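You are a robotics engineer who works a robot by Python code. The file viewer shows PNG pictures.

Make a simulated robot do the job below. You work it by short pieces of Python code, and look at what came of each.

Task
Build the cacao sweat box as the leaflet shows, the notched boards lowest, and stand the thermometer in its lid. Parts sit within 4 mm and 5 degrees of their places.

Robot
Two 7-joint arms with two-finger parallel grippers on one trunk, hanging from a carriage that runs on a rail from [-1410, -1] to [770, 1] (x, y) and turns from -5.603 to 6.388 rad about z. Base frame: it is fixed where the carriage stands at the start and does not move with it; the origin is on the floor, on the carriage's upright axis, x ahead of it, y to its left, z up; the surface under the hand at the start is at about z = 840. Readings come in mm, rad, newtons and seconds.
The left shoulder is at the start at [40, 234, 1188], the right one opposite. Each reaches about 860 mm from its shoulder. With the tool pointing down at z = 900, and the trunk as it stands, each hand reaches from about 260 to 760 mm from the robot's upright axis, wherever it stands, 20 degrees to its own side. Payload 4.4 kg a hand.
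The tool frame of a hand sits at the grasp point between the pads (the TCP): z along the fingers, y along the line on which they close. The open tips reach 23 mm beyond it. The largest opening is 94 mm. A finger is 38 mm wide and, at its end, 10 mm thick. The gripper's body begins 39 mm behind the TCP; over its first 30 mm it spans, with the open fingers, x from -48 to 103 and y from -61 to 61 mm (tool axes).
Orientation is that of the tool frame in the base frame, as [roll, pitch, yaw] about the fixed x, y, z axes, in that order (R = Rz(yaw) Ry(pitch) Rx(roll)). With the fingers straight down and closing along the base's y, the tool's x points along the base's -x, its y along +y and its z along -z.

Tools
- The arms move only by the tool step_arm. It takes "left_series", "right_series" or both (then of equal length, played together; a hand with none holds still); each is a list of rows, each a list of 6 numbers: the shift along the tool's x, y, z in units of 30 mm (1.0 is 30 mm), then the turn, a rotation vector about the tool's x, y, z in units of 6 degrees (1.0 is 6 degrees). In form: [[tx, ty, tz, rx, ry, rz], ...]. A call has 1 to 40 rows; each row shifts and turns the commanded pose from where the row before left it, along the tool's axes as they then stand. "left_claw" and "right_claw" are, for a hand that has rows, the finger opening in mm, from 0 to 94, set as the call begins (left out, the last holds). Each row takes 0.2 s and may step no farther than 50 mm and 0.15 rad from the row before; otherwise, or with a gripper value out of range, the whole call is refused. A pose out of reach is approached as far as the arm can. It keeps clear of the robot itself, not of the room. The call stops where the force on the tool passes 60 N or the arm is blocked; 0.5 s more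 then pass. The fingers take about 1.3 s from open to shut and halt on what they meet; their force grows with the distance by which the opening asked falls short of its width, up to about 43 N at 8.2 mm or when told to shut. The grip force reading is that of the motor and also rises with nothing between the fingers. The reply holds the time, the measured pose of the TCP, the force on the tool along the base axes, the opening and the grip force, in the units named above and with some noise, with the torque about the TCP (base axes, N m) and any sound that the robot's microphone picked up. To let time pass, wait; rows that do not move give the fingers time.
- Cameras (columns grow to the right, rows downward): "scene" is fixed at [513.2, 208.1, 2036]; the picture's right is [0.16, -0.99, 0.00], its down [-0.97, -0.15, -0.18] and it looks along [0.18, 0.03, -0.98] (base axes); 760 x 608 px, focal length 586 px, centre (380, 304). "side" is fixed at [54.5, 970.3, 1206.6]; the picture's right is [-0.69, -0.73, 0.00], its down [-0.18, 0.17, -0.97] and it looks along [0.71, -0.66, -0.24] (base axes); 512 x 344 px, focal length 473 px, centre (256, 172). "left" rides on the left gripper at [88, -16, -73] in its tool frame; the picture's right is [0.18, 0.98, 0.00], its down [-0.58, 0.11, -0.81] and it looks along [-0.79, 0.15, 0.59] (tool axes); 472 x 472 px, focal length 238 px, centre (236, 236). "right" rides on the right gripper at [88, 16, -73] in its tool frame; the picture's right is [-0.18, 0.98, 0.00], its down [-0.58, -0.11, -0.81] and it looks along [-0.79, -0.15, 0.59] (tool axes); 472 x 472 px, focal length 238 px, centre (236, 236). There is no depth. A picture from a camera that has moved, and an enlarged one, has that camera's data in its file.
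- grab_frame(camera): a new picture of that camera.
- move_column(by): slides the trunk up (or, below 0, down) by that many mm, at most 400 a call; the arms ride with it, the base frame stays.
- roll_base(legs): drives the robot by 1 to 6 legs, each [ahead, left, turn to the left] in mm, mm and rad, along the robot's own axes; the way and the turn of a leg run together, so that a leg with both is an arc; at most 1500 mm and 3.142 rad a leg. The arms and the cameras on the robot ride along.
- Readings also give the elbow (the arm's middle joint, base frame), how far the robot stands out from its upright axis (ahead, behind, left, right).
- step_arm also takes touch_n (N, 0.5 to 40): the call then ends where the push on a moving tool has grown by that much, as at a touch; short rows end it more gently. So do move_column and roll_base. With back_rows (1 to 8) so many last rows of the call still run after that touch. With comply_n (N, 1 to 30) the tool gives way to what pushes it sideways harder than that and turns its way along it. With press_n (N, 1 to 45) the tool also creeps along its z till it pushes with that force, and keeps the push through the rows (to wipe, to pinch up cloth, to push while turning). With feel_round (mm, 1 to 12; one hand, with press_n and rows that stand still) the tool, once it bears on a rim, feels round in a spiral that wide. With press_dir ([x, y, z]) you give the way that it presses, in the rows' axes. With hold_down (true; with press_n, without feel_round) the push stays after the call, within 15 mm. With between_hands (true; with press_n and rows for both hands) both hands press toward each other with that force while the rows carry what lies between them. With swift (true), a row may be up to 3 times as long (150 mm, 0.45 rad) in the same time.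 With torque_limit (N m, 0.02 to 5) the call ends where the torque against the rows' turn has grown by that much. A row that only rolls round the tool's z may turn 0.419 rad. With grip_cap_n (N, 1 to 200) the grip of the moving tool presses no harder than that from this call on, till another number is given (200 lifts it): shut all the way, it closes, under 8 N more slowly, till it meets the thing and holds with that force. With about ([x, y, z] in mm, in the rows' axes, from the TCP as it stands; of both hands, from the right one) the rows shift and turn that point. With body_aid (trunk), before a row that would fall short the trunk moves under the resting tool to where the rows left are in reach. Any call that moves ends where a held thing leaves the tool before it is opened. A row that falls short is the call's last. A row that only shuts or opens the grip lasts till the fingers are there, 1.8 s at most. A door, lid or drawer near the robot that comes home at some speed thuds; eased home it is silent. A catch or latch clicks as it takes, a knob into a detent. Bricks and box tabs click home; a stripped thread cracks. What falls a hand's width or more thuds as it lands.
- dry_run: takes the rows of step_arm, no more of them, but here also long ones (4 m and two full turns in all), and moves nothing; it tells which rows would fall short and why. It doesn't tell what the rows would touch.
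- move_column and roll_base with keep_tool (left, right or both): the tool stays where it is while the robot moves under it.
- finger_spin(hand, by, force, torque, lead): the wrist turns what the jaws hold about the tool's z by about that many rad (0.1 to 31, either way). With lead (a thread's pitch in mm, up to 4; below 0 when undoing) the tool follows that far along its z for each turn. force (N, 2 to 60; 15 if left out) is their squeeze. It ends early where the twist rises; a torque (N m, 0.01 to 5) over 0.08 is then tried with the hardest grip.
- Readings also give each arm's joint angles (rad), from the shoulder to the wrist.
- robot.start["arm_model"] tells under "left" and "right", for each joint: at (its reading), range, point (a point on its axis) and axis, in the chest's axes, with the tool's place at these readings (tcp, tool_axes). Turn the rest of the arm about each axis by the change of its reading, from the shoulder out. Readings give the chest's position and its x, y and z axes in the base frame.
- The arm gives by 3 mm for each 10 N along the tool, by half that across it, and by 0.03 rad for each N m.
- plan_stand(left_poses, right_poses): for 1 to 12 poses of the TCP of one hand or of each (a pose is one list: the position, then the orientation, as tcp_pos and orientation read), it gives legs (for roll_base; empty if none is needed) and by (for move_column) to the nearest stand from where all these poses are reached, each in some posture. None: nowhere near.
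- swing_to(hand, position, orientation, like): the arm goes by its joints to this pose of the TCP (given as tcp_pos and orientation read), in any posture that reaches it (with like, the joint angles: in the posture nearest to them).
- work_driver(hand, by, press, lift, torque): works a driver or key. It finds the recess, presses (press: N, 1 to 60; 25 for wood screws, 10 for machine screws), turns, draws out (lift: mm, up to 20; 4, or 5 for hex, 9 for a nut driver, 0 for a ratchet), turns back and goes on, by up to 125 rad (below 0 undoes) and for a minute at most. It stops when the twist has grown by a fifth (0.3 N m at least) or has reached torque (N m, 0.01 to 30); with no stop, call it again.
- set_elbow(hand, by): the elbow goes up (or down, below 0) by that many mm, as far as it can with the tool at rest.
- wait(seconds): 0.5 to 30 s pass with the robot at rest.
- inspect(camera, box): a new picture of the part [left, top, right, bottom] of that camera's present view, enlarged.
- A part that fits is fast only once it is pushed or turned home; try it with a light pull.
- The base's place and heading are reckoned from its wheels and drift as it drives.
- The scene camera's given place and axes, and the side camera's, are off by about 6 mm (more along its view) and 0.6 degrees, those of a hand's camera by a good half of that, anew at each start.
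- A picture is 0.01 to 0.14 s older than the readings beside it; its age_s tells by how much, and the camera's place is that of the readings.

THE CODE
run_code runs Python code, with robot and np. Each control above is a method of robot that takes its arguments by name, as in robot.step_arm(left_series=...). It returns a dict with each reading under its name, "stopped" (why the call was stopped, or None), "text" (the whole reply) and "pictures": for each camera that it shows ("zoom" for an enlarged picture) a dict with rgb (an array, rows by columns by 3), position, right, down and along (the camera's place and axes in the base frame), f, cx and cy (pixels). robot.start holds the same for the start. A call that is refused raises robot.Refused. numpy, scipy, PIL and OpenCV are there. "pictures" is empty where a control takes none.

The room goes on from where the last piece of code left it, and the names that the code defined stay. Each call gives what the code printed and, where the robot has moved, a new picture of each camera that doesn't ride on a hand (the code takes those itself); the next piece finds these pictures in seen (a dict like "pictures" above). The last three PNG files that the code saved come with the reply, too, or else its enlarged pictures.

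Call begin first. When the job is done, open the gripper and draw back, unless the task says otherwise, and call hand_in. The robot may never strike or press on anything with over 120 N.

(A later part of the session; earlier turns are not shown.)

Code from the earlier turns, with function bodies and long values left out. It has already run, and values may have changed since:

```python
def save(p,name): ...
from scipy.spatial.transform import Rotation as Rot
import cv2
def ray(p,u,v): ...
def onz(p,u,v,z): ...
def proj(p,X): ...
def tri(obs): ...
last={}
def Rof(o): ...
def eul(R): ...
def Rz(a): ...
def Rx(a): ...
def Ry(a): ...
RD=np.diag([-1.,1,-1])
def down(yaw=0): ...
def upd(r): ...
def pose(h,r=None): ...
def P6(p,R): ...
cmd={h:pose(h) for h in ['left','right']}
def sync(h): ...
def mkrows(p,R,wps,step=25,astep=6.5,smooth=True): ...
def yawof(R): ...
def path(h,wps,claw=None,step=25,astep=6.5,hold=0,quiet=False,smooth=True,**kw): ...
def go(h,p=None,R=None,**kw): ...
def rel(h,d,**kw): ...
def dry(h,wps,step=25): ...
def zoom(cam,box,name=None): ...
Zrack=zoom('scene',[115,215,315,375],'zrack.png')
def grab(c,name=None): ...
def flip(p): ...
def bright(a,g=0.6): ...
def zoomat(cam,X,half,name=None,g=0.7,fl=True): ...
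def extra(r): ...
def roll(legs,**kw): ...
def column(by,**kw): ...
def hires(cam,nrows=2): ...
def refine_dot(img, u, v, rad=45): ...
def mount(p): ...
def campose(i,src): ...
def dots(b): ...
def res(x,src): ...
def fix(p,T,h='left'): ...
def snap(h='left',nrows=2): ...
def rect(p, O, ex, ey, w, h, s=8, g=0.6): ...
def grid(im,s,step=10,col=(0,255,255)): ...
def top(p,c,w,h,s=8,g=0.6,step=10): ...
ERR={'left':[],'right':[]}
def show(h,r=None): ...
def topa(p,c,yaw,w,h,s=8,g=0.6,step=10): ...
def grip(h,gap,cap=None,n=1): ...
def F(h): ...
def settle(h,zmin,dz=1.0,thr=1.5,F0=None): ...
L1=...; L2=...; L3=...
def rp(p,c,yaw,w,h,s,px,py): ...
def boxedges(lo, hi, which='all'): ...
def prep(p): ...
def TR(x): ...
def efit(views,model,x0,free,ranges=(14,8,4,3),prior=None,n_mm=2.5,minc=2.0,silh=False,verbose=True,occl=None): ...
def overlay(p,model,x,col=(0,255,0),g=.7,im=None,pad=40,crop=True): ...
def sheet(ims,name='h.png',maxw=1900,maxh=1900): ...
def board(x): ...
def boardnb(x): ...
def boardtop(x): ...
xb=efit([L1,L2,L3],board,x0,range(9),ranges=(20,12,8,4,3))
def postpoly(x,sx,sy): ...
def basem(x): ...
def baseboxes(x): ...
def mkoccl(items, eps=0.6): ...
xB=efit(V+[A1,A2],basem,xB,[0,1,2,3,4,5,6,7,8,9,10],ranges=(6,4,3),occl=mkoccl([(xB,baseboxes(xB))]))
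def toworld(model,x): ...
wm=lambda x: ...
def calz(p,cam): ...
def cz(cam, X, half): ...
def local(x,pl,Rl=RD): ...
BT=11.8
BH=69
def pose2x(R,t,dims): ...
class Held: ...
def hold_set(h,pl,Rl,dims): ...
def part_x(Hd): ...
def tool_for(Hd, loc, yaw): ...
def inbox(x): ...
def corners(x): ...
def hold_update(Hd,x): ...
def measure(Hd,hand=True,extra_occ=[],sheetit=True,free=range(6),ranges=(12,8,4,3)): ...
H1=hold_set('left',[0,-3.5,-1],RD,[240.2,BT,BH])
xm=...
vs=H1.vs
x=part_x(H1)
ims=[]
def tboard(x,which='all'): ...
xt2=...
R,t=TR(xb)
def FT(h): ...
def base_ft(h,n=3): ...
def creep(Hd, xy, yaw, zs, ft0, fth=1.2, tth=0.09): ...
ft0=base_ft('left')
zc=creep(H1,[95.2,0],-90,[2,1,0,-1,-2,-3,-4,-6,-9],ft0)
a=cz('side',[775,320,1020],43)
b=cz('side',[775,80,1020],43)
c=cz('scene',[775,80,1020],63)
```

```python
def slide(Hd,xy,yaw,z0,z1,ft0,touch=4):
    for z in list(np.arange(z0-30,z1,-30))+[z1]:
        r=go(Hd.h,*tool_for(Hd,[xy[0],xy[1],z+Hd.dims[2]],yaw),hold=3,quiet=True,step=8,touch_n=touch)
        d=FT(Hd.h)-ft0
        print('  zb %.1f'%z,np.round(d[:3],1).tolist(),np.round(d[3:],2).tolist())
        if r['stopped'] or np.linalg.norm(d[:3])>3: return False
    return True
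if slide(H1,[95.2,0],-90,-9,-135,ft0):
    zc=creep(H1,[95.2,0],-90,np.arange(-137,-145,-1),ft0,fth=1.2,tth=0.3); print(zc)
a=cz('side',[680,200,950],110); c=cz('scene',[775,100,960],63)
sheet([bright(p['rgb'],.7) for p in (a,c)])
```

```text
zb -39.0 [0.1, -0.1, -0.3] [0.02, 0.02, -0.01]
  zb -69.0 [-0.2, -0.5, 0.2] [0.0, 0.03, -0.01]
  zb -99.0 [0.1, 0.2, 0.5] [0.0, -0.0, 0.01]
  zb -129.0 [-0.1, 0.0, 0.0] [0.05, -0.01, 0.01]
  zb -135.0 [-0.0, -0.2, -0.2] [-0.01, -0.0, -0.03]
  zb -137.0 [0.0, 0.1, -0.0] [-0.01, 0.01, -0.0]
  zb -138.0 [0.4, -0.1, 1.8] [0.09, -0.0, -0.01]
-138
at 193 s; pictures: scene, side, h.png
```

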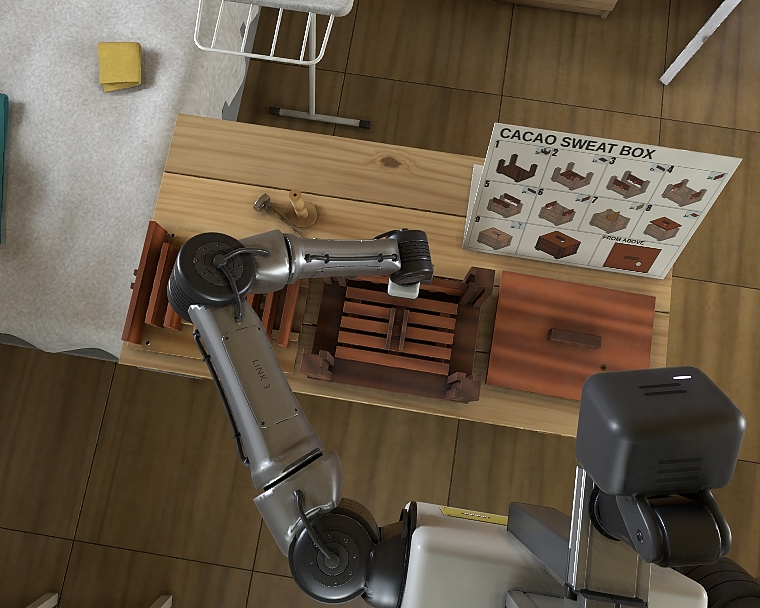

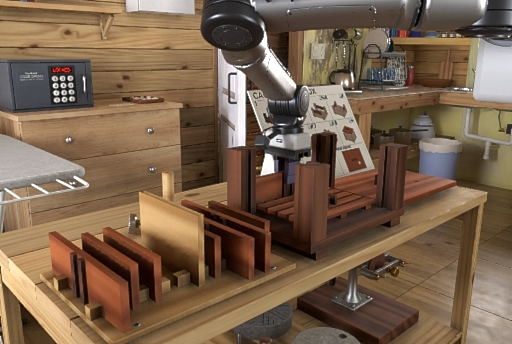

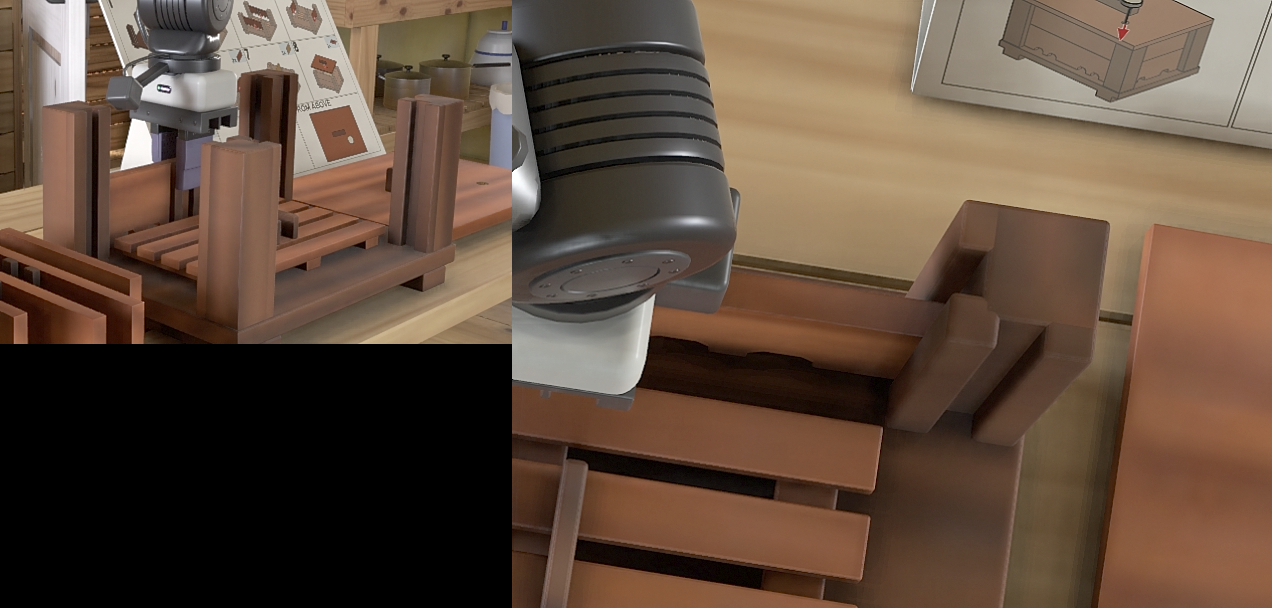

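```python
grip('left',40)
rel('left',[0,0,40],step=10,touch_n=4)
rel('left',[0,0,110],step=20)
wps=[([720,420,1090],down(-10)),([640,440,1060],down(0))]
d=dry('left',wps+[([640,560,1070],down(0)),([640,670,1060],down(0)),([680,600,1070],down(-90)),([680,480,1070],down(-90))])
dry('left',[([700,330,1110],down(-90)),([589,201,1095],down(-90)),([589,201,945],down(-90))])
RV=[]
if 'every row' in d['text']:
    path('left',wps,claw=94,hold=2); RV.append(snap())
    for p_,y_ in [([640,560,1070],0),([640,670,1060],0),([680,640,1070],-90),([680,500,1070],-90)]:
        go('left',p_,down(y_),hold=2); RV.append(snap())
    sheet([top(p,[680,550,921],380,280,2.4,step=20) for p in RV]+[top(calz(dict(Zrack),'scene'),[680,550,921],380,280,2.4,step=20)])
```

```text
left pos [769.6 202.  944.5] err [-2.2 -0.2 -1. ] rerr [-0.18, -0.24, -0.38] yaw -90.3 F [0.01, -0.19, 0.02] T [0.0, -0.01, 0.0] gap 39.7 grip 0.0 stop None
left pos [771.2 201.4 983.7] err [-0.6 -0.8 -1.8] rerr [-0.18, -0.24, -0.38] yaw -90.3 F [0.3, 0.0, -0.4] T [0.0, 0.0, -0.01] gap 39.7 grip 0.0 stop None
left pos [ 772.1  201.6 1094.1] err [ 0.3 -0.6 -1.4] rerr [-0.18, -0.24, -0.38] yaw -90.3 F [-0.2, -0.5, 0.0] T [-0.03, -0.02, -0.04] gap 39.7 grip 0.0 stop None
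33 rows: every row is in reach
12 rows: left hand would fall short: row 7, 8 (row 7: joint 4 at its end (1 is at the shoulder); short by 21.0 mm and 0.0 rad; another posture of the arm reaches the last pose; with body_aid the robot looks for a place from which the rows are in reach)
left pos [ 640.5  439.6 1055.7] err [ 0.5 -0.4 -4.3] rerr [-0.38, -0.11, -0.09] yaw -0.1 F [0.03, -0.27, 0.15] T [0.01, 0.03, 0.02] gap 94.0 grip 0.0 stop None
left pos [ 639.4  560.5 1065.9] err [-0.6  0.5 -4.1] rerr [-0.38, 0.0, -0.09] yaw -0.1 F [-0.11, -0.17, -0.15] T [-0.02, -0.03, 0.03] gap 94.0 grip 0.1 stop None
left pos [ 640.   668.9 1057.8] err [ 0.  -1.1 -2.2] rerr [-0.38, -0.11, -0.09] yaw -0.1 F [0.15, 0.07, -0.36] T [-0.01, 0.01, 0.02] gap 94.0 grip 0.0 stop None
left pos [ 680.6  638.9 1066.5] err [ 0.6 -1.1 -3.5] rerr [-0.23, -0.02, -0.39] yaw -90.4 F [-0.02, -0.02, 0.36] T [-0.04, 0.05, 0.02] gap 94.0 grip 0.1 stop None
left pos [ 678.9  498.5 1067.8] err [-1.1 -1.5 -2.2] rerr [-0.23, -0.02, -0.27] yaw -90.3 F [-0.36, -0.23, -0.23] T [0.02, -0.02, -0.01] gap 94.0 grip 0.1 stop None
at 217 s; pictures: scene, side, h.png
```

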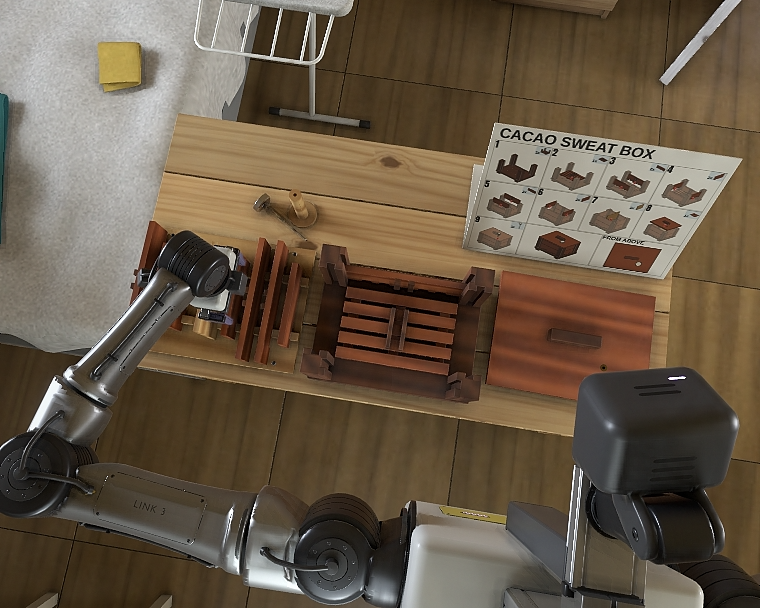

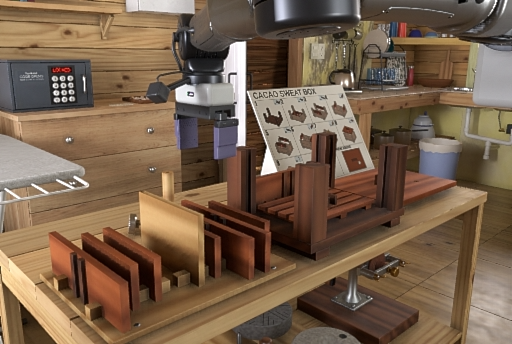

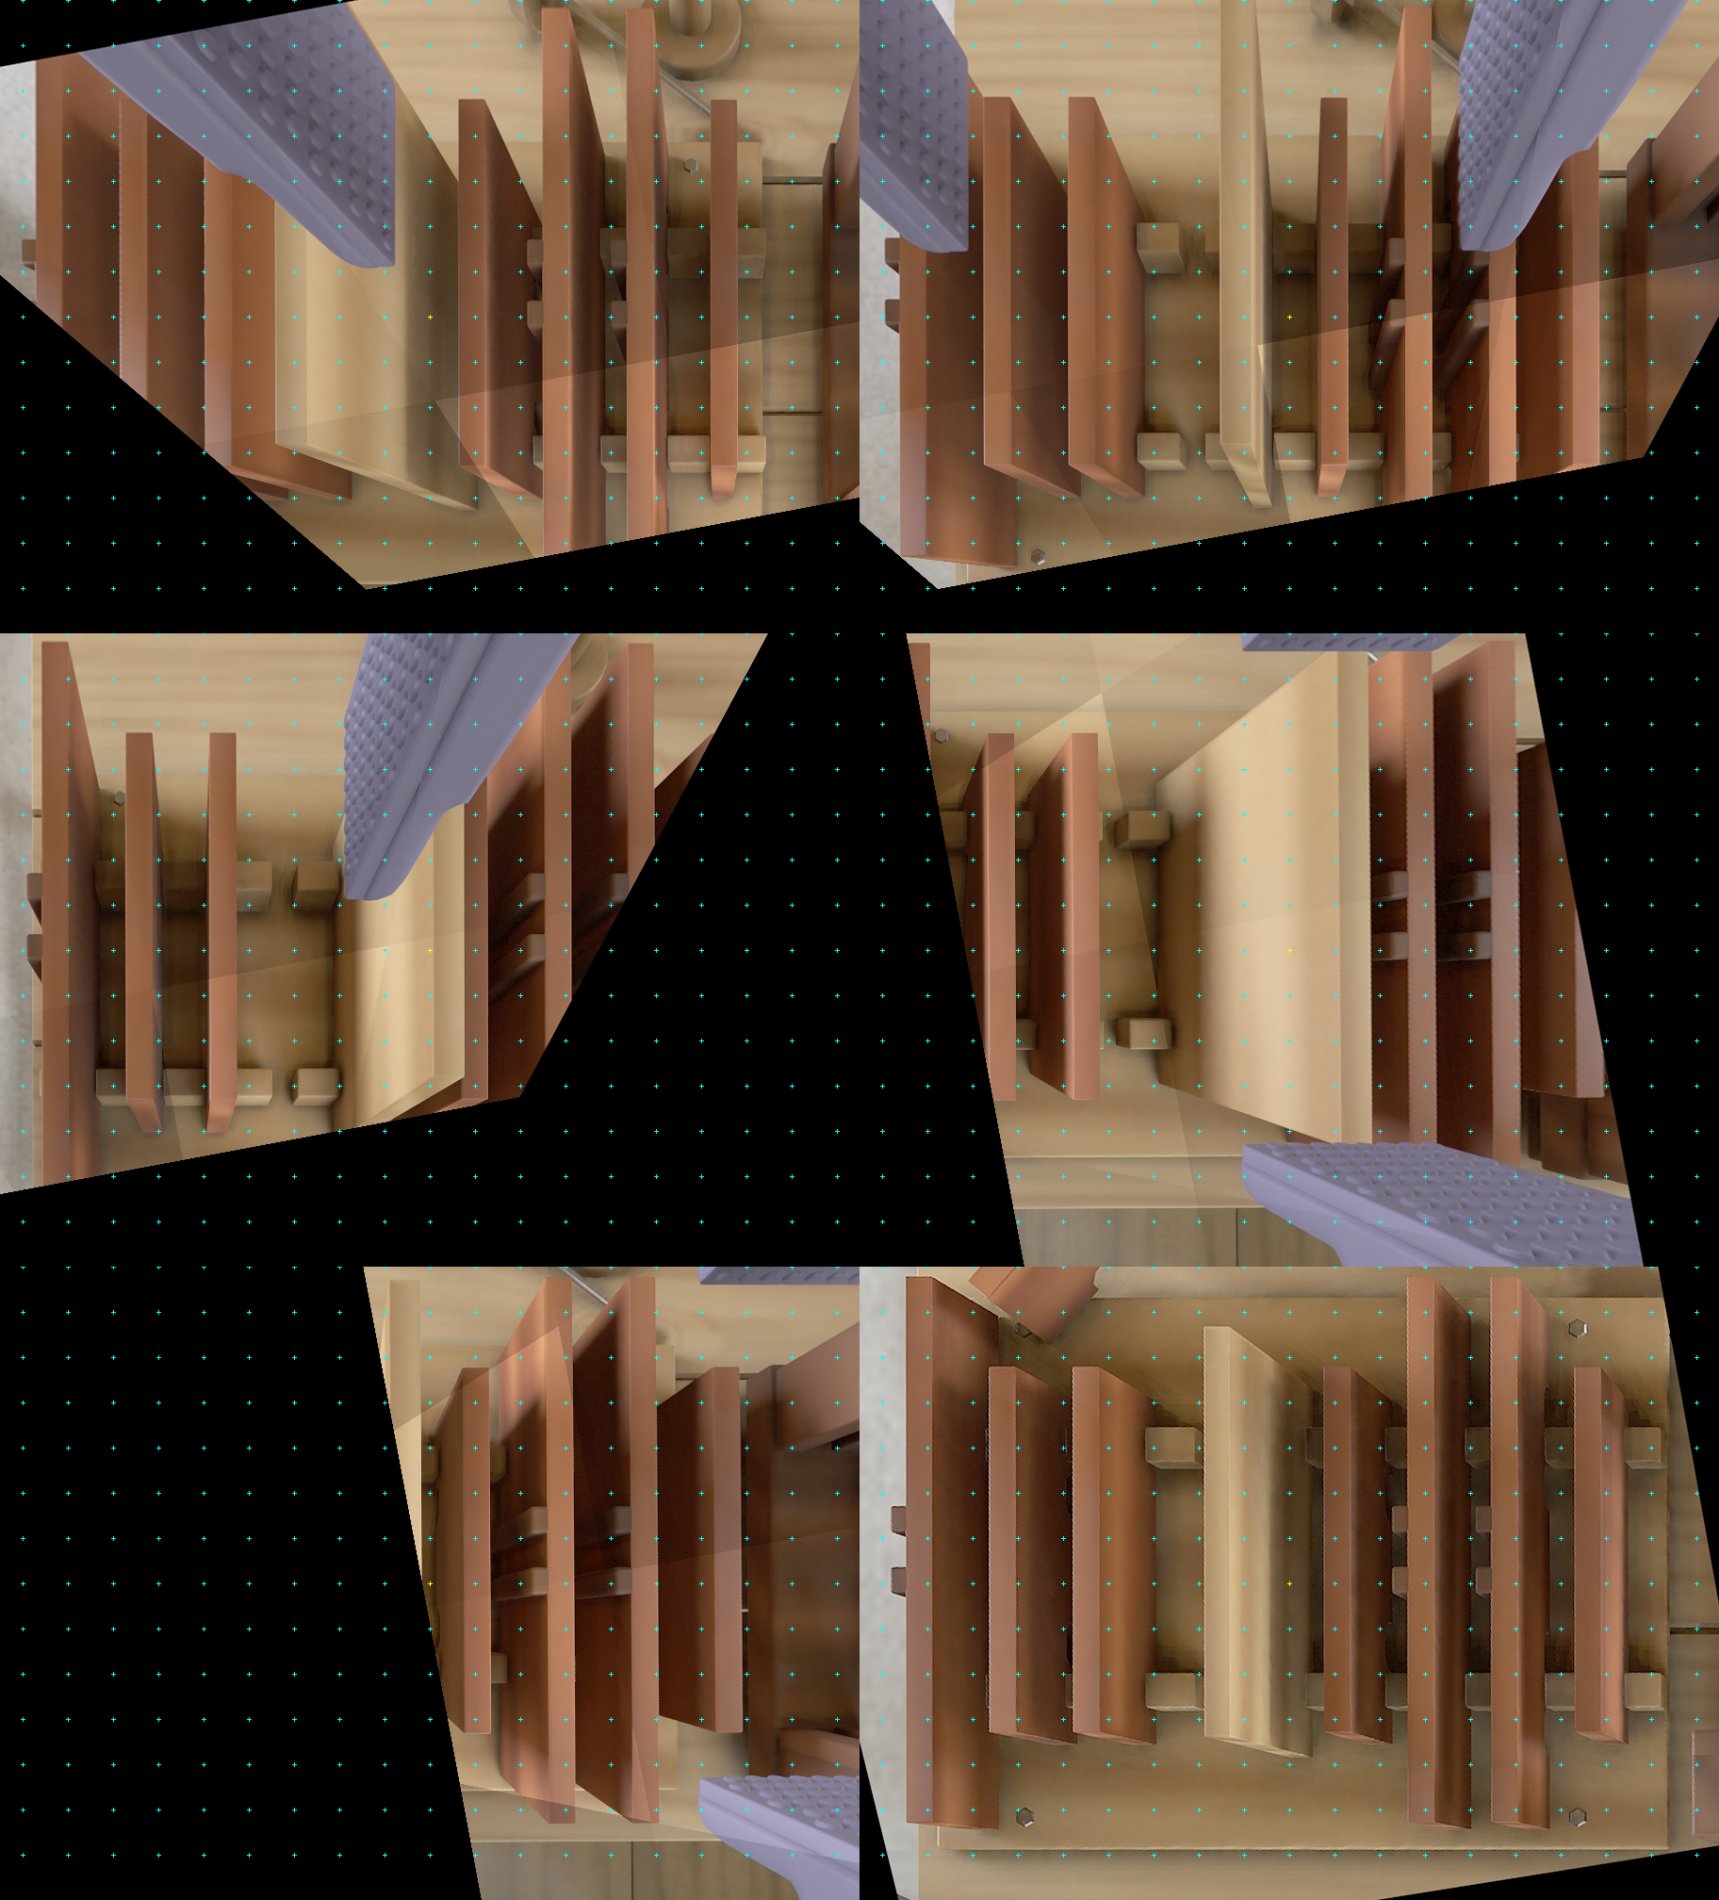

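```python
ZR=calz(dict(Zrack),'scene'); ZR.pop('lab',None)
RK={}
init={1:(716,240.2),2:(679,161.5),3:(642,161.5),5:(531,161.5),6:(494,240.2),7:(457,240.2),8:(420,161.5)}
for k,(y,L) in init.items(): RK[k]=np.array([695.5,y,921,0,0,0,L,BT,BH])
RK[4]=np.array([695.5,568,969,0,0,0,172,10.5,117])
def bbox(x): return (x,[(np.array([-x[6]/2,-x[7]/2,-x[8]]),np.array([x[6]/2,x[7]/2,0]))])
for k in RK:
    occ=mkoccl([bbox(RK[j]) for j in RK if j!=k])
    RK[k]=efit(RV+[ZR],boardtop if k!=4 else board,RK[k],[0,1,2,3,6,7]+([8] if k==4 else []),ranges=((12,8,4,3) if k!=4 else (30,20,12,8,4,3)),occl=occ)
sheet([overlay(p,board,RK[4]) for p in [RV[0],RV[1],RV[3],ZR]])
def setcmd(h,x_meas,x_true):
    Rm,tm=TR(x_meas);Rt,tt=TR(x_true);G=Rt@Rm.T
    p,R=cmd[h]; cmd[h]=(G@(p-tm)+tt,G@R); ERR[h].clear()
def reloc(h,poses,apply=True,occ_extra=[]):
    vs=[]
    for p_,R_ in poses:
        go(h,p_,R_,hold=2,claw=94); vs.append(snap(h))
    occ=mkoccl([(xB,baseboxes(xB))]+occ_extra)
    x=efit(vs,basem,xB,[0,1,2,3],ranges=(22,14,8),occl=occ,prior=[(3,xB[3],.2)],verbose=False)
    x=efit(vs,basem,x,range(6),ranges=(8,5,4,3),occl=occ,prior=[(3,xB[3],.2),(4,xB[4],.2),(5,xB[5],.2)])
    print('delta',np.round(x[:6]-xB[:6],2).tolist())
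    if apply: setcmd(h,x,xB)
    return vs,x
go('left',[650,400,1110],down(-45))
r=roll([[-50,0,0]])
```

```text
fit [694.06, 714.58, 923.49, 0.1, 0.0, 0.0, 239.83, 11.45, 69.0] n 420 med px 0.43 [(87, 0.16), (109, 0.65), (188, 0.43), (23, 0.77), None, (13, 0.95)]
fit [694.04, 677.69, 923.7, 0.27, 0.0, 0.0, 160.78, 11.97, 69.0] n 478 med px 0.50 [(98, 0.5), (133, 0.44), (109, 2.04), (129, 0.28), None, (9, 1.55)]
fit [694.35, 640.93, 923.85, 0.28, 0.0, 0.0, 160.24, 11.4, 69.0] n 515 med px 0.73 [(100, 0.44), (135, 1.17), (96, 1.58), (135, 0.46), None, (49, 0.4)]
fit [694.03, 529.95, 923.32, 0.07, 0.0, 0.0, 160.27, 12.09, 69.0] n 551 med px 0.76 [(133, 0.57), (131, 0.69), (98, 0.11), None, (115, 1.25), (74, 1.81)]
fit [694.62, 492.95, 922.49, 0.48, 0.0, 0.0, 240.66, 11.96, 69.0] n 779 med px 0.73 [(157, 0.58), (146, 0.73), (40, 2.43), (166, 0.48), (192, 0.82), (78, 1.92)]
fit [694.49, 456.44, 922.64, 0.33, 0.0, 0.0, 239.79, 12.1, 69.0] n 745 med px 0.94 [(174, 0.93), (81, 0.8), (29, 0.92), (181, 0.39), (187, 1.09), (93, 1.74)]
fit [694.52, 419.94, 923.01, 0.15, 0.0, 0.0, 160.28, 11.96, 69.0] n 423 med px 0.46 [(131, 0.38), (113, 0.21), None, (34, 0.48), (135, 0.86), (10, 0.73)]
fit [694.97, 566.9, 971.06, -0.06, 0.0, 0.0, 173.97, 10.52, 117.62] n 1146 med px 0.86 [(125, 0.86), (349, 0.77), (120, 0.78), (267, 1.1), (48, 0.74), (237, 0.9)]
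left pos [ 649.8  399.  1108. ] err [-0.2 -1.  -2. ] rerr [-0.11, -0.06, -0.13] yaw -45.1 F [-0.1, 0.2, -0.9] T [0.05, -0.01, 0.0] gap 94.0 grip 0.0 stop None
base [260.4, -7.0, -0.002] chest [260.5, -0.0, 1279.4] [1.0, -0.0001, -0.0003] stop None
left pos [ 598.5  400.  1108.3] err [0. 0. 0.] rerr [-0.02, 0.19, -0.18] yaw -45.2 F [-0.2, -1.0, 0.2] T [-0.01, 0.0, 0.05] gap 94.0 grip 0.1 stop None
right pos [ 560.4 -418.4 1290.1] err [0. 0. 0.] rerr [0.03, -0.0, -0.02] yaw -0.0 F [-0.3, 0.3, -0.2] T [-0.03, -0.01, 0.03] gap 93.8 grip 0.1 stop None
at 220 s; pictures: scene, side, h.png
```

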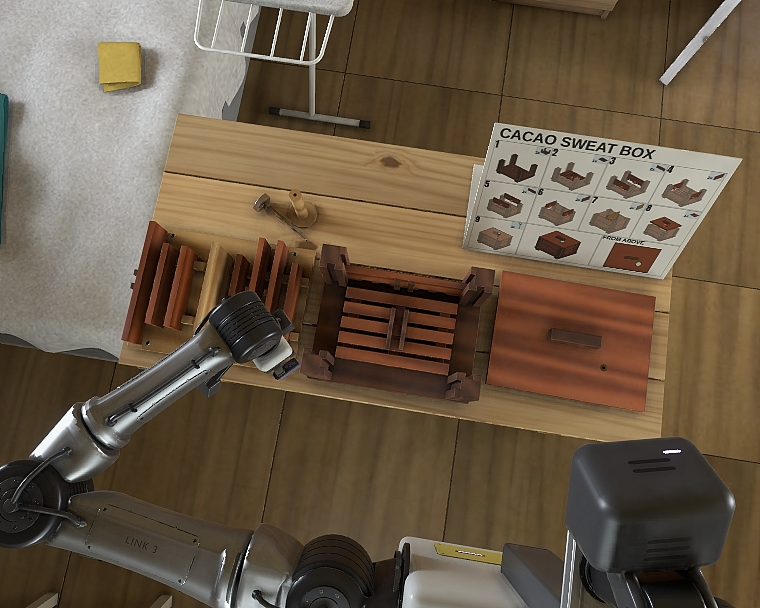

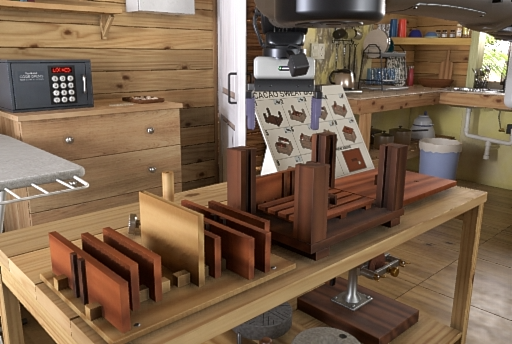

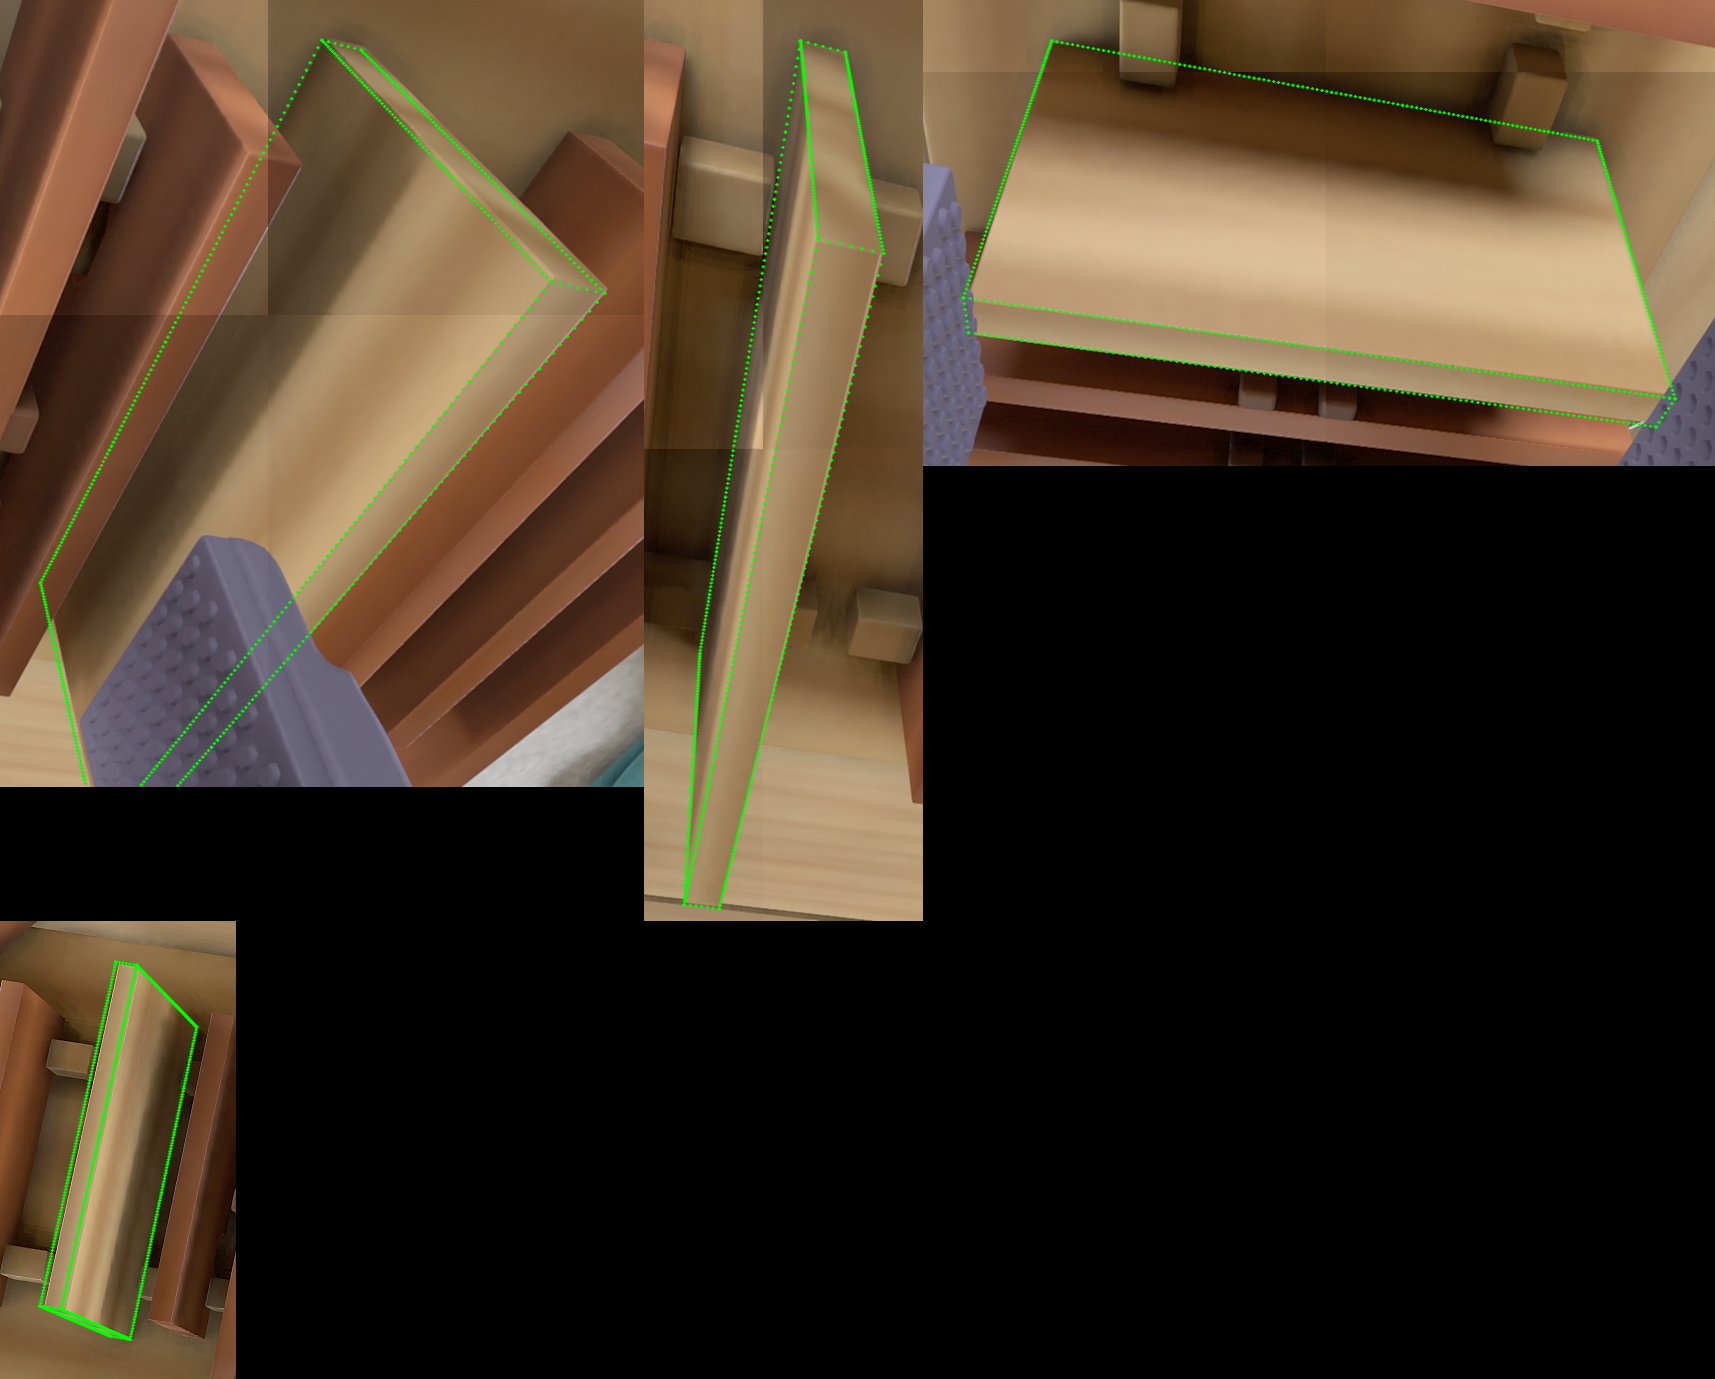

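```python
RP=[([650,290,1100],down(-45)),([690,300,1100],down(-90)),([620,205,1100],down(0)),([660,150,1095],down(45))]
d=dry('left',RP)
placed=[bbox(np.r_[TR(xB)[1]+TR(xB)[0]@[95,0,-69],-90,0,0,240,12,69])]
vs,x=reloc('left',RP,occ_extra=placed)
for p in vs: efit([p],basem,x,[0,1,2],ranges=(6,4,3),occl=mkoccl([(xB,baseboxes(xB))]+placed))
dry('left',[([650,330,1110],down(-45)),([589,201,1095],down(-90)),([589,201,945],down(-90))])
dry('left',[([650,330,1110],down(0)),([694,715,1060],down(0)),([694,715,921],down(0))])
sheet([overlay(vs[0],basem,x,crop=False)])
```

```text
27 rows: every row is in reach
left pos [ 648.8  288.6 1100.5] err [-1.2 -1.4  0.5] rerr [-0.1, 0.11, -0.13] yaw -45.1 F [-0.1, -0.18, 0.05] T [-0.02, 0.02, 0.02] gap 94.0 grip 0.1 stop None
left pos [ 690.4  298.7 1099.7] err [ 0.4 -1.3 -0.3] rerr [-0.17, -0.03, -0.05] yaw -90.0 F [-0.05, 0.22, -0.1] T [-0.02, -0.01, 0.0] gap 94.0 grip 0.1 stop None
left pos [ 618.5  205.  1100.6] err [-1.5  0.   0.6] rerr [-0.15, 0.06, -0.09] yaw -0.1 F [-0.48, 0.1, -0.38] T [0.01, 0.02, 0.0] gap 94.0 grip 0.0 stop None
left pos [ 659.2  148.6 1094.8] err [-0.8 -1.4 -0.2] rerr [0.06, 0.23, -0.16] yaw 44.8 F [0.22, -0.07, 0.0] T [0.03, -0.03, 0.02] gap 94.0 grip 0.2 stop None
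fit [681.18, 202.15, 1014.5, 0.17, 0.37, 0.04, 94.9, 134.54, 21.38, 7.2, 8.86, 139.6] n 2202 med px 0.94 [(555, 0.92), (708, 1.02), (464, 0.78), (475, 1.04)]
delta [0.93, 1.17, -0.04, 0.06, 0.33, -0.14]
fit [681.05, 202.22, 1015.27, 0.17, 0.37, 0.04, 94.9, 134.54, 21.38, 7.2, 8.86, 139.6] n 588 med px 0.96 [(588, 0.96)]
fit [681.18, 202.05, 1014.48, 0.17, 0.37, 0.04, 94.9, 134.54, 21.38, 7.2, 8.86, 139.6] n 704 med px 0.86 [(704, 0.86)]
fit [681.32, 202.51, 1014.15, 0.17, 0.37, 0.04, 94.9, 134.54, 21.38, 7.2, 8.86, 139.6] n 420 med px 0.80 [(420, 0.8)]
fit [681.05, 202.34, 1014.3, 0.17, 0.37, 0.04, 94.9, 134.54, 21.38, 7.2, 8.86, 139.6] n 506 med px 1.07 [(506, 1.07)]
22 rows: every row is in reach
19 rows: every row is in reach
at 233 s; pictures: scene, side, h.png
```

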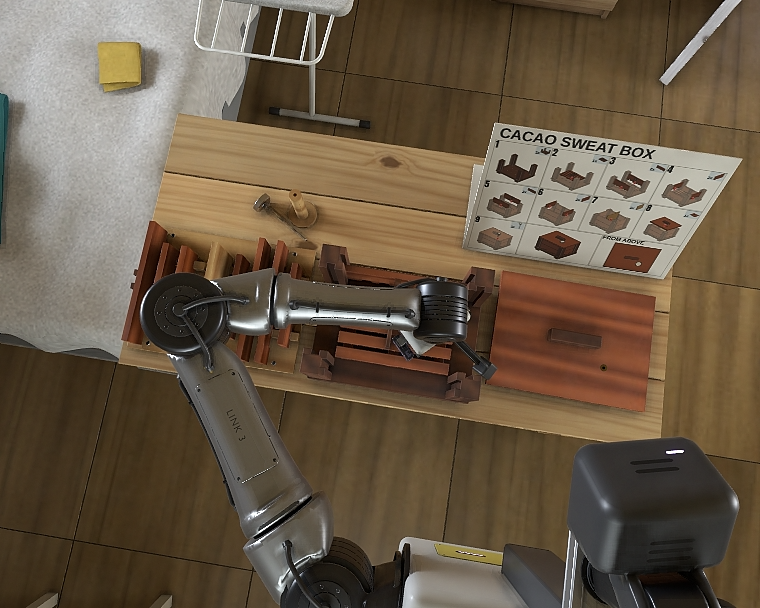

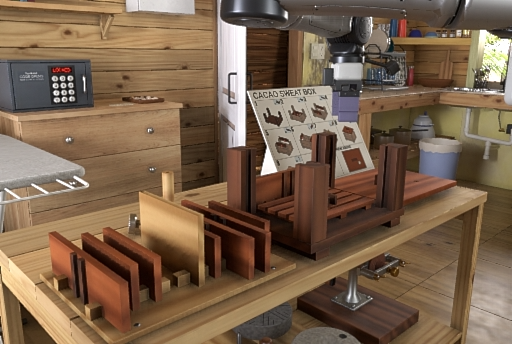

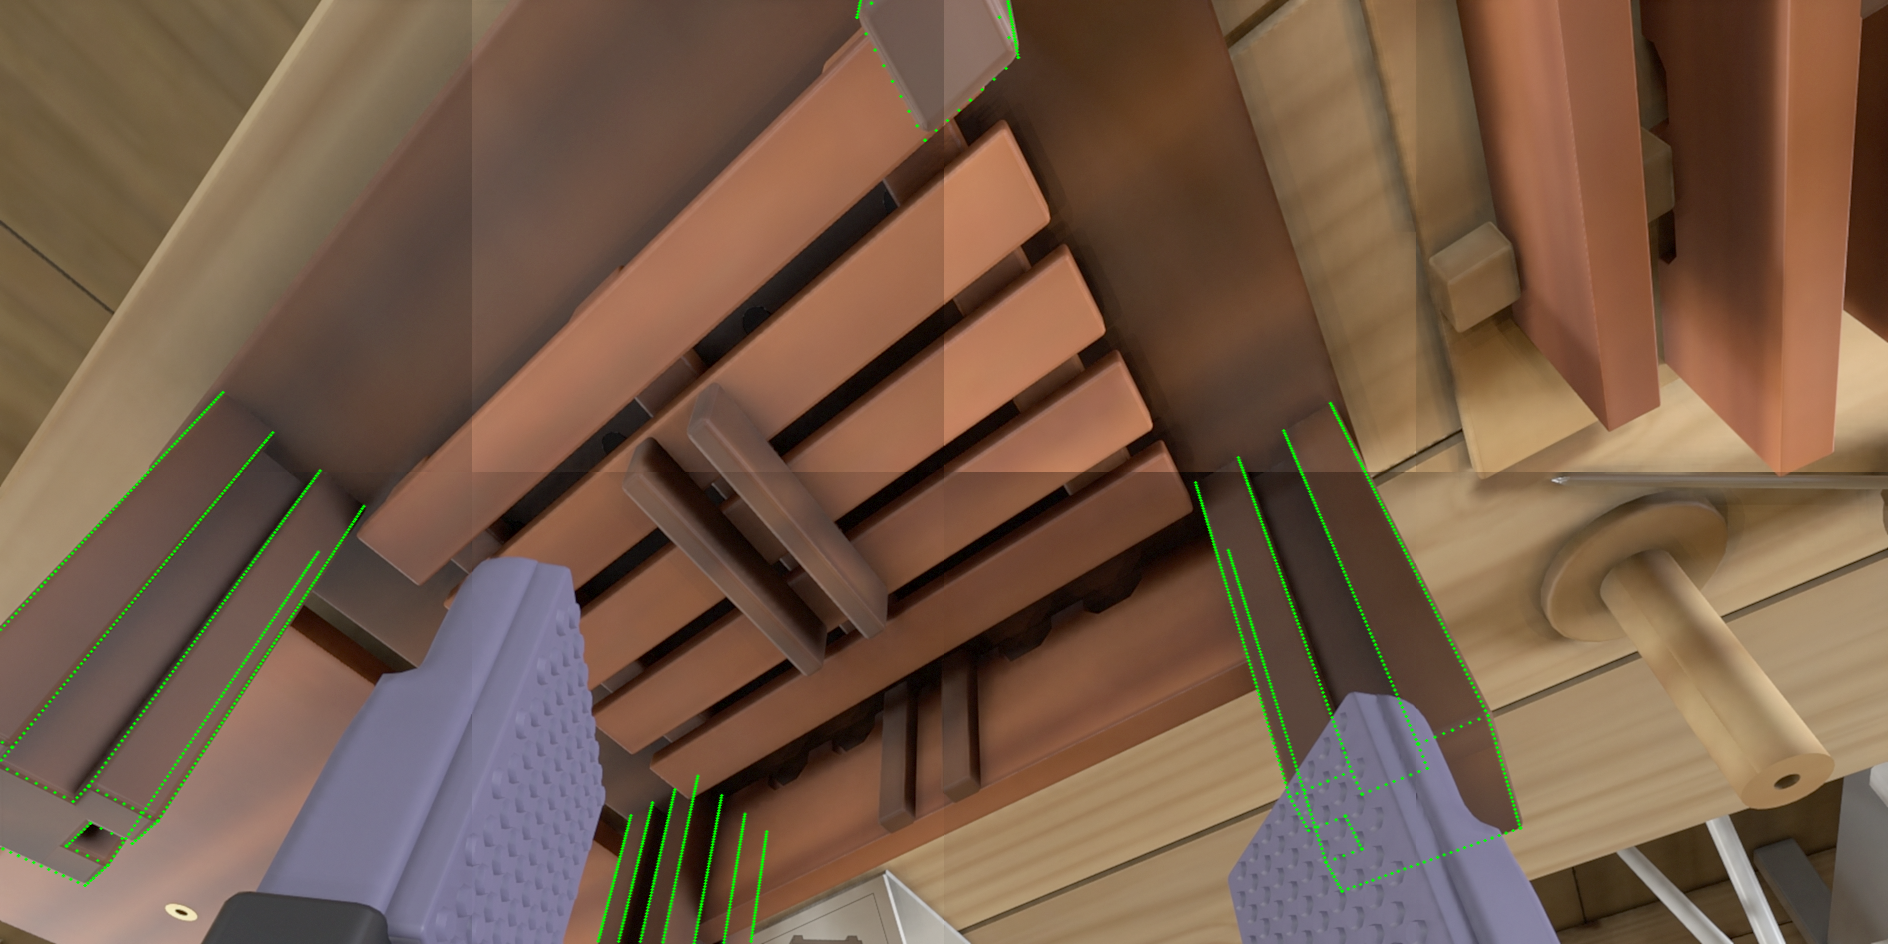

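```python
def refit_rack(k,poses,claw=94):
    vs=[]
    for p_,R_ in poses:
        go('left',p_,R_,hold=2,claw=claw); vs.append(snap())
    occ=mkoccl([bbox(RK[j]) for j in RK if j!=k])
    x0=RK[k].copy()
    x=efit(vs,boardtop,x0,[0,1,2,3],ranges=(14,8,4,3),occl=occ,prior=[(2,x0[2],2),(0,x0[0],3)])
    print('delta',np.round(x[:4]-x0[:4],2).tolist()); RK[k]=x
    sheet([overlay(p,board,x) for p in vs])
    return vs
for k in RK:
    RK[k][7]=10.5 if k==4 else BT
    if k!=4: RK[k][6]=240 if RK[k][6]>200 else 160.2
path('left',[([660,300,1110],down(0))])
vs=refit_rack(7,[([630,420,1060],down(0)),([650,520,1040],down(0)),([738,456.5,985],down(0))])
```

```text
left pos [ 659.5  299.9 1110. ] err [-0.5 -0.1  0. ] rerr [-0.55, 0.29, -0.09] yaw -0.1 F [0.0, 0.5, 0.0] T [0.01, 0.03, 0.0] gap 94.0 grip 0.0 stop None
left pos [ 629.4  420.8 1059.1] err [-0.6  0.8 -0.9] rerr [-0.55, 0.29, -0.03] yaw -0.0 F [-0.01, 0.02, 0.04] T [-0.01, 0.01, 0.01] gap 94.0 grip 0.0 stop None
left pos [ 648.9  519.3 1039.1] err [-1.1 -0.7 -0.9] rerr [-0.55, 0.29, -0.03] yaw -0.0 F [-0.11, 0.03, 0.13] T [-0.01, 0.0, 0.0] gap 94.0 grip 0.0 stop None
left pos [736.4 457.1 984.5] err [-1.6  0.6 -0.5] rerr [-0.43, 0.29, -0.03] yaw -0.0 F [0.1, 0.11, -0.42] T [-0.02, 0.04, -0.01] gap 94.0 grip 0.1 stop None
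fit [694.5, 455.76, 919.06, -0.09, 0.0, 0.0, 240.0, 11.8, 69.0] n 468 med px 0.90 [(192, 1.12), (169, 0.61), (107, 1.28)]
delta [0.01, -0.68, -3.58, -0.41]
at 244 s; pictures: scene, side, h.png
```

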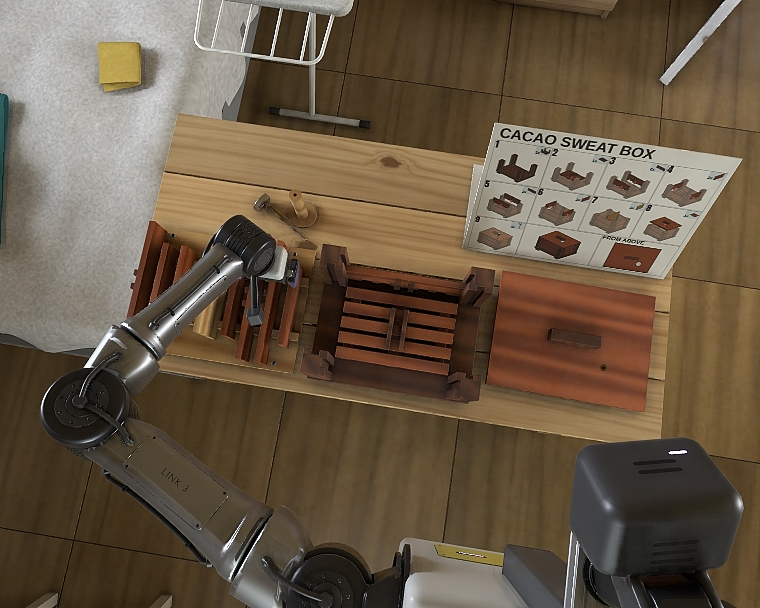

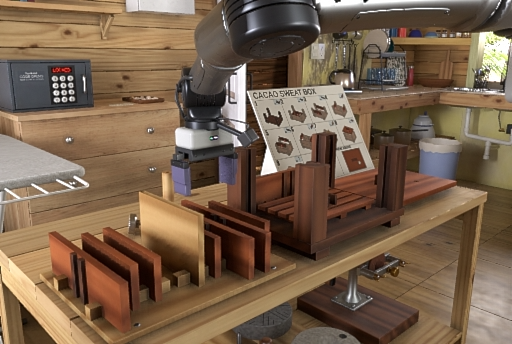

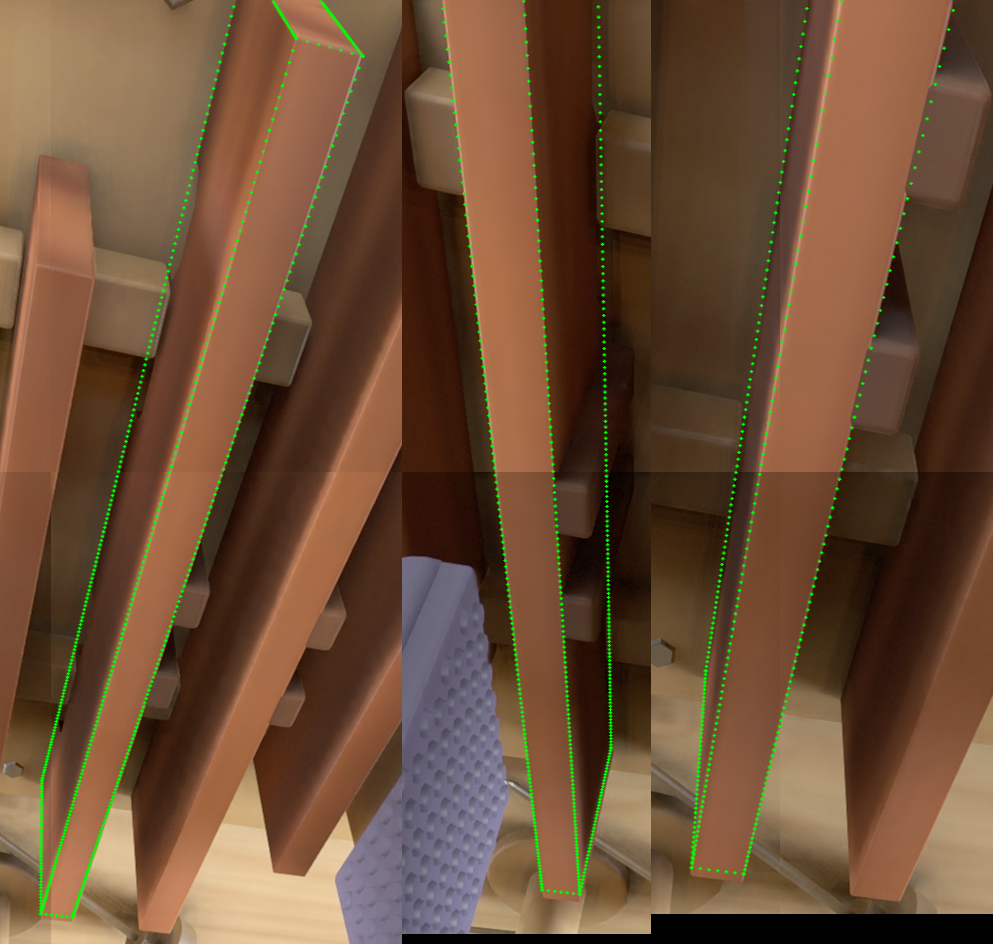

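```python
vs7=vs
for k in (6,7,8,5):
    occ=mkoccl([bbox(RK[j]) for j in RK if j!=k]); x0=RK[k].copy(); x0[2]=921
    print(k); efit(vs7,boardtop,x0,[0,1,2,3,4],ranges=(14,10,8,4,3),occl=occ); efit(RV,boardtop,RK[k],[0,1,2,3,4],ranges=(14,10,8,4,3),occl=occ)
print(np.round(np.array(ERR['left']),2))
```

```text
6
fit [697.78, 492.87, 918.82, -0.02, -0.09, 0.0, 240.0, 11.8, 69.0] n 478 med px 0.89 [(190, 0.99), (170, 0.71), (118, 0.89)]
fit [694.84, 493.18, 922.89, 0.26, 0.37, 0.0, 240.0, 11.8, 69.0] n 762 med px 0.92 [(193, 0.67), (170, 0.69), (43, 1.98), (167, 0.74), (189, 1.1)]
7
fit [694.51, 455.76, 919.07, -0.09, -0.03, 0.0, 240.0, 11.8, 69.0] n 468 med px 0.89 [(192, 1.13), (169, 0.62), (107, 1.29)]
fit [695.15, 456.49, 922.72, 0.03, 0.58, 0.0, 240.0, 11.8, 69.0] n 686 med px 0.81 [(189, 0.95), (81, 0.58), (39, 0.63), (185, 0.64), (192, 0.91)]
8
fit [694.86, 418.98, 920.02, -0.19, -0.36, 0.0, 160.2, 11.8, 69.0] n 290 med px 0.65 [(132, 0.76), (77, 0.39), (81, 1.17)]
fit [694.48, 419.91, 922.94, 0.05, 0.22, 0.0, 160.2, 11.8, 69.0] n 414 med px 0.64 [(132, 0.7), (113, 0.24), None, (34, 0.67), (135, 0.9)]
5
fit [695.75, 530.3, 918.34, -0.4, -1.18, 0.0, 160.2, 11.8, 69.0] n 356 med px 0.70 [(135, 0.8), (134, 0.96), (87, 0.31)]
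fit [693.88, 530.0, 924.03, 0.17, 0.63, 0.0, 160.2, 11.8, 69.0] n 479 med px 0.65 [(131, 0.61), (130, 0.96), (82, 0.6), None, (136, 0.51)]
[[  -0.5   -0.1    0.    -0.6    0.3   -0.1  660.   300.  1110. ]
 [  -0.6    0.8   -0.9   -0.6    0.3   -0.   630.   420.  1060. ]
 [  -1.1   -0.7   -0.9   -0.6    0.3   -0.   650.   520.  1040. ]
 [  -1.6    0.6   -0.5   -0.4    0.3   -0.   738.   456.5  985. ]]
at 244 s; pictures: none, as the robot has not moved
```

```python
def trim(h,rv,about=None):
    about=xB[:3] if about is None else about
    G=Rot.from_rotvec(np.radians(rv)).as_matrix(); p,R=cmd[h]; cmd[h]=(G@(p-about)+about,G@R); ERR[h].clear()
trim('left',[-0.15,0.25,0])
def rackpose(k,dy=0):
    x=RK[k].copy(); x[3:6]=xB[3:6]; return x
for k in RK:
    if k!=7: RK[k][2]-=3; RK[k][1]-=0.5; RK[k][0]+=0.7
RK[7][0]=695; RK[7][2]=919.5
def pick(x,pl,Rl,gap,wmin,wmax,lift=110,h='left',pre=45):
    pl=np.array(pl,float)
    go(h,*local(x,pl+[0,0,pre],Rl),claw=gap,hold=6)
    ft0=base_ft(h,2)
    r=go(h,*local(x,pl,Rl),touch_n=3,step=6,hold=3)
    d=FT(h)-ft0
    if r['stopped'] or np.linalg.norm(d[:3])>2: print('contact',d); return None
    return ft0
def take(x,pl,Rl,wmin,wmax,ft0,lift=110,h='left'):
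    grip(h,0,40); d=FT(h)-ft0; print('ft after grip',np.round(d,2).tolist())
    if not wmin<last[h+'_finger_gap']<wmax: return None
    Hd=hold_set(h,pl,Rl,x[6:9]); up=TR(x)[0][:,2]
    r=rel(h,up*25,step=6,hold=3,touch_n=6)
    if r['stopped']: return Hd
    rel(h,up*(lift-25),step=15,hold=3)
    return Hd
x7=rackpose(7); pl=[44,0,0]
ft0=pick(x7,pl,RD,22,9,13)
p=snap('left',3); sheet([cv2.resize(bright(p['rgb'],.7),None,fx=.6,fy=.6,interpolation=cv2.INTER_AREA),bright(cz('side',cmd['left'][0],45)['rgb'],.7)])
```

```text
left pos [738.7 455.8 964.7] err [-0.3  0.1  0.2] rerr [-0.15, 0.31, 0.04] yaw 0.1 F [-0.26, -0.07, -0.05] T [0.0, 0.01, 0.02] gap 21.9 grip 0.1 stop None
left pos [738.  455.5 919.2] err [-1.  -0.3 -0.3] rerr [-0.15, 0.31, 0.04] yaw 0.1 F [-0.16, 0.21, -0.09] T [0.02, -0.01, -0.01] gap 21.9 grip 0.0 stop None
at 250 s; pictures: scene, side, h.png
```

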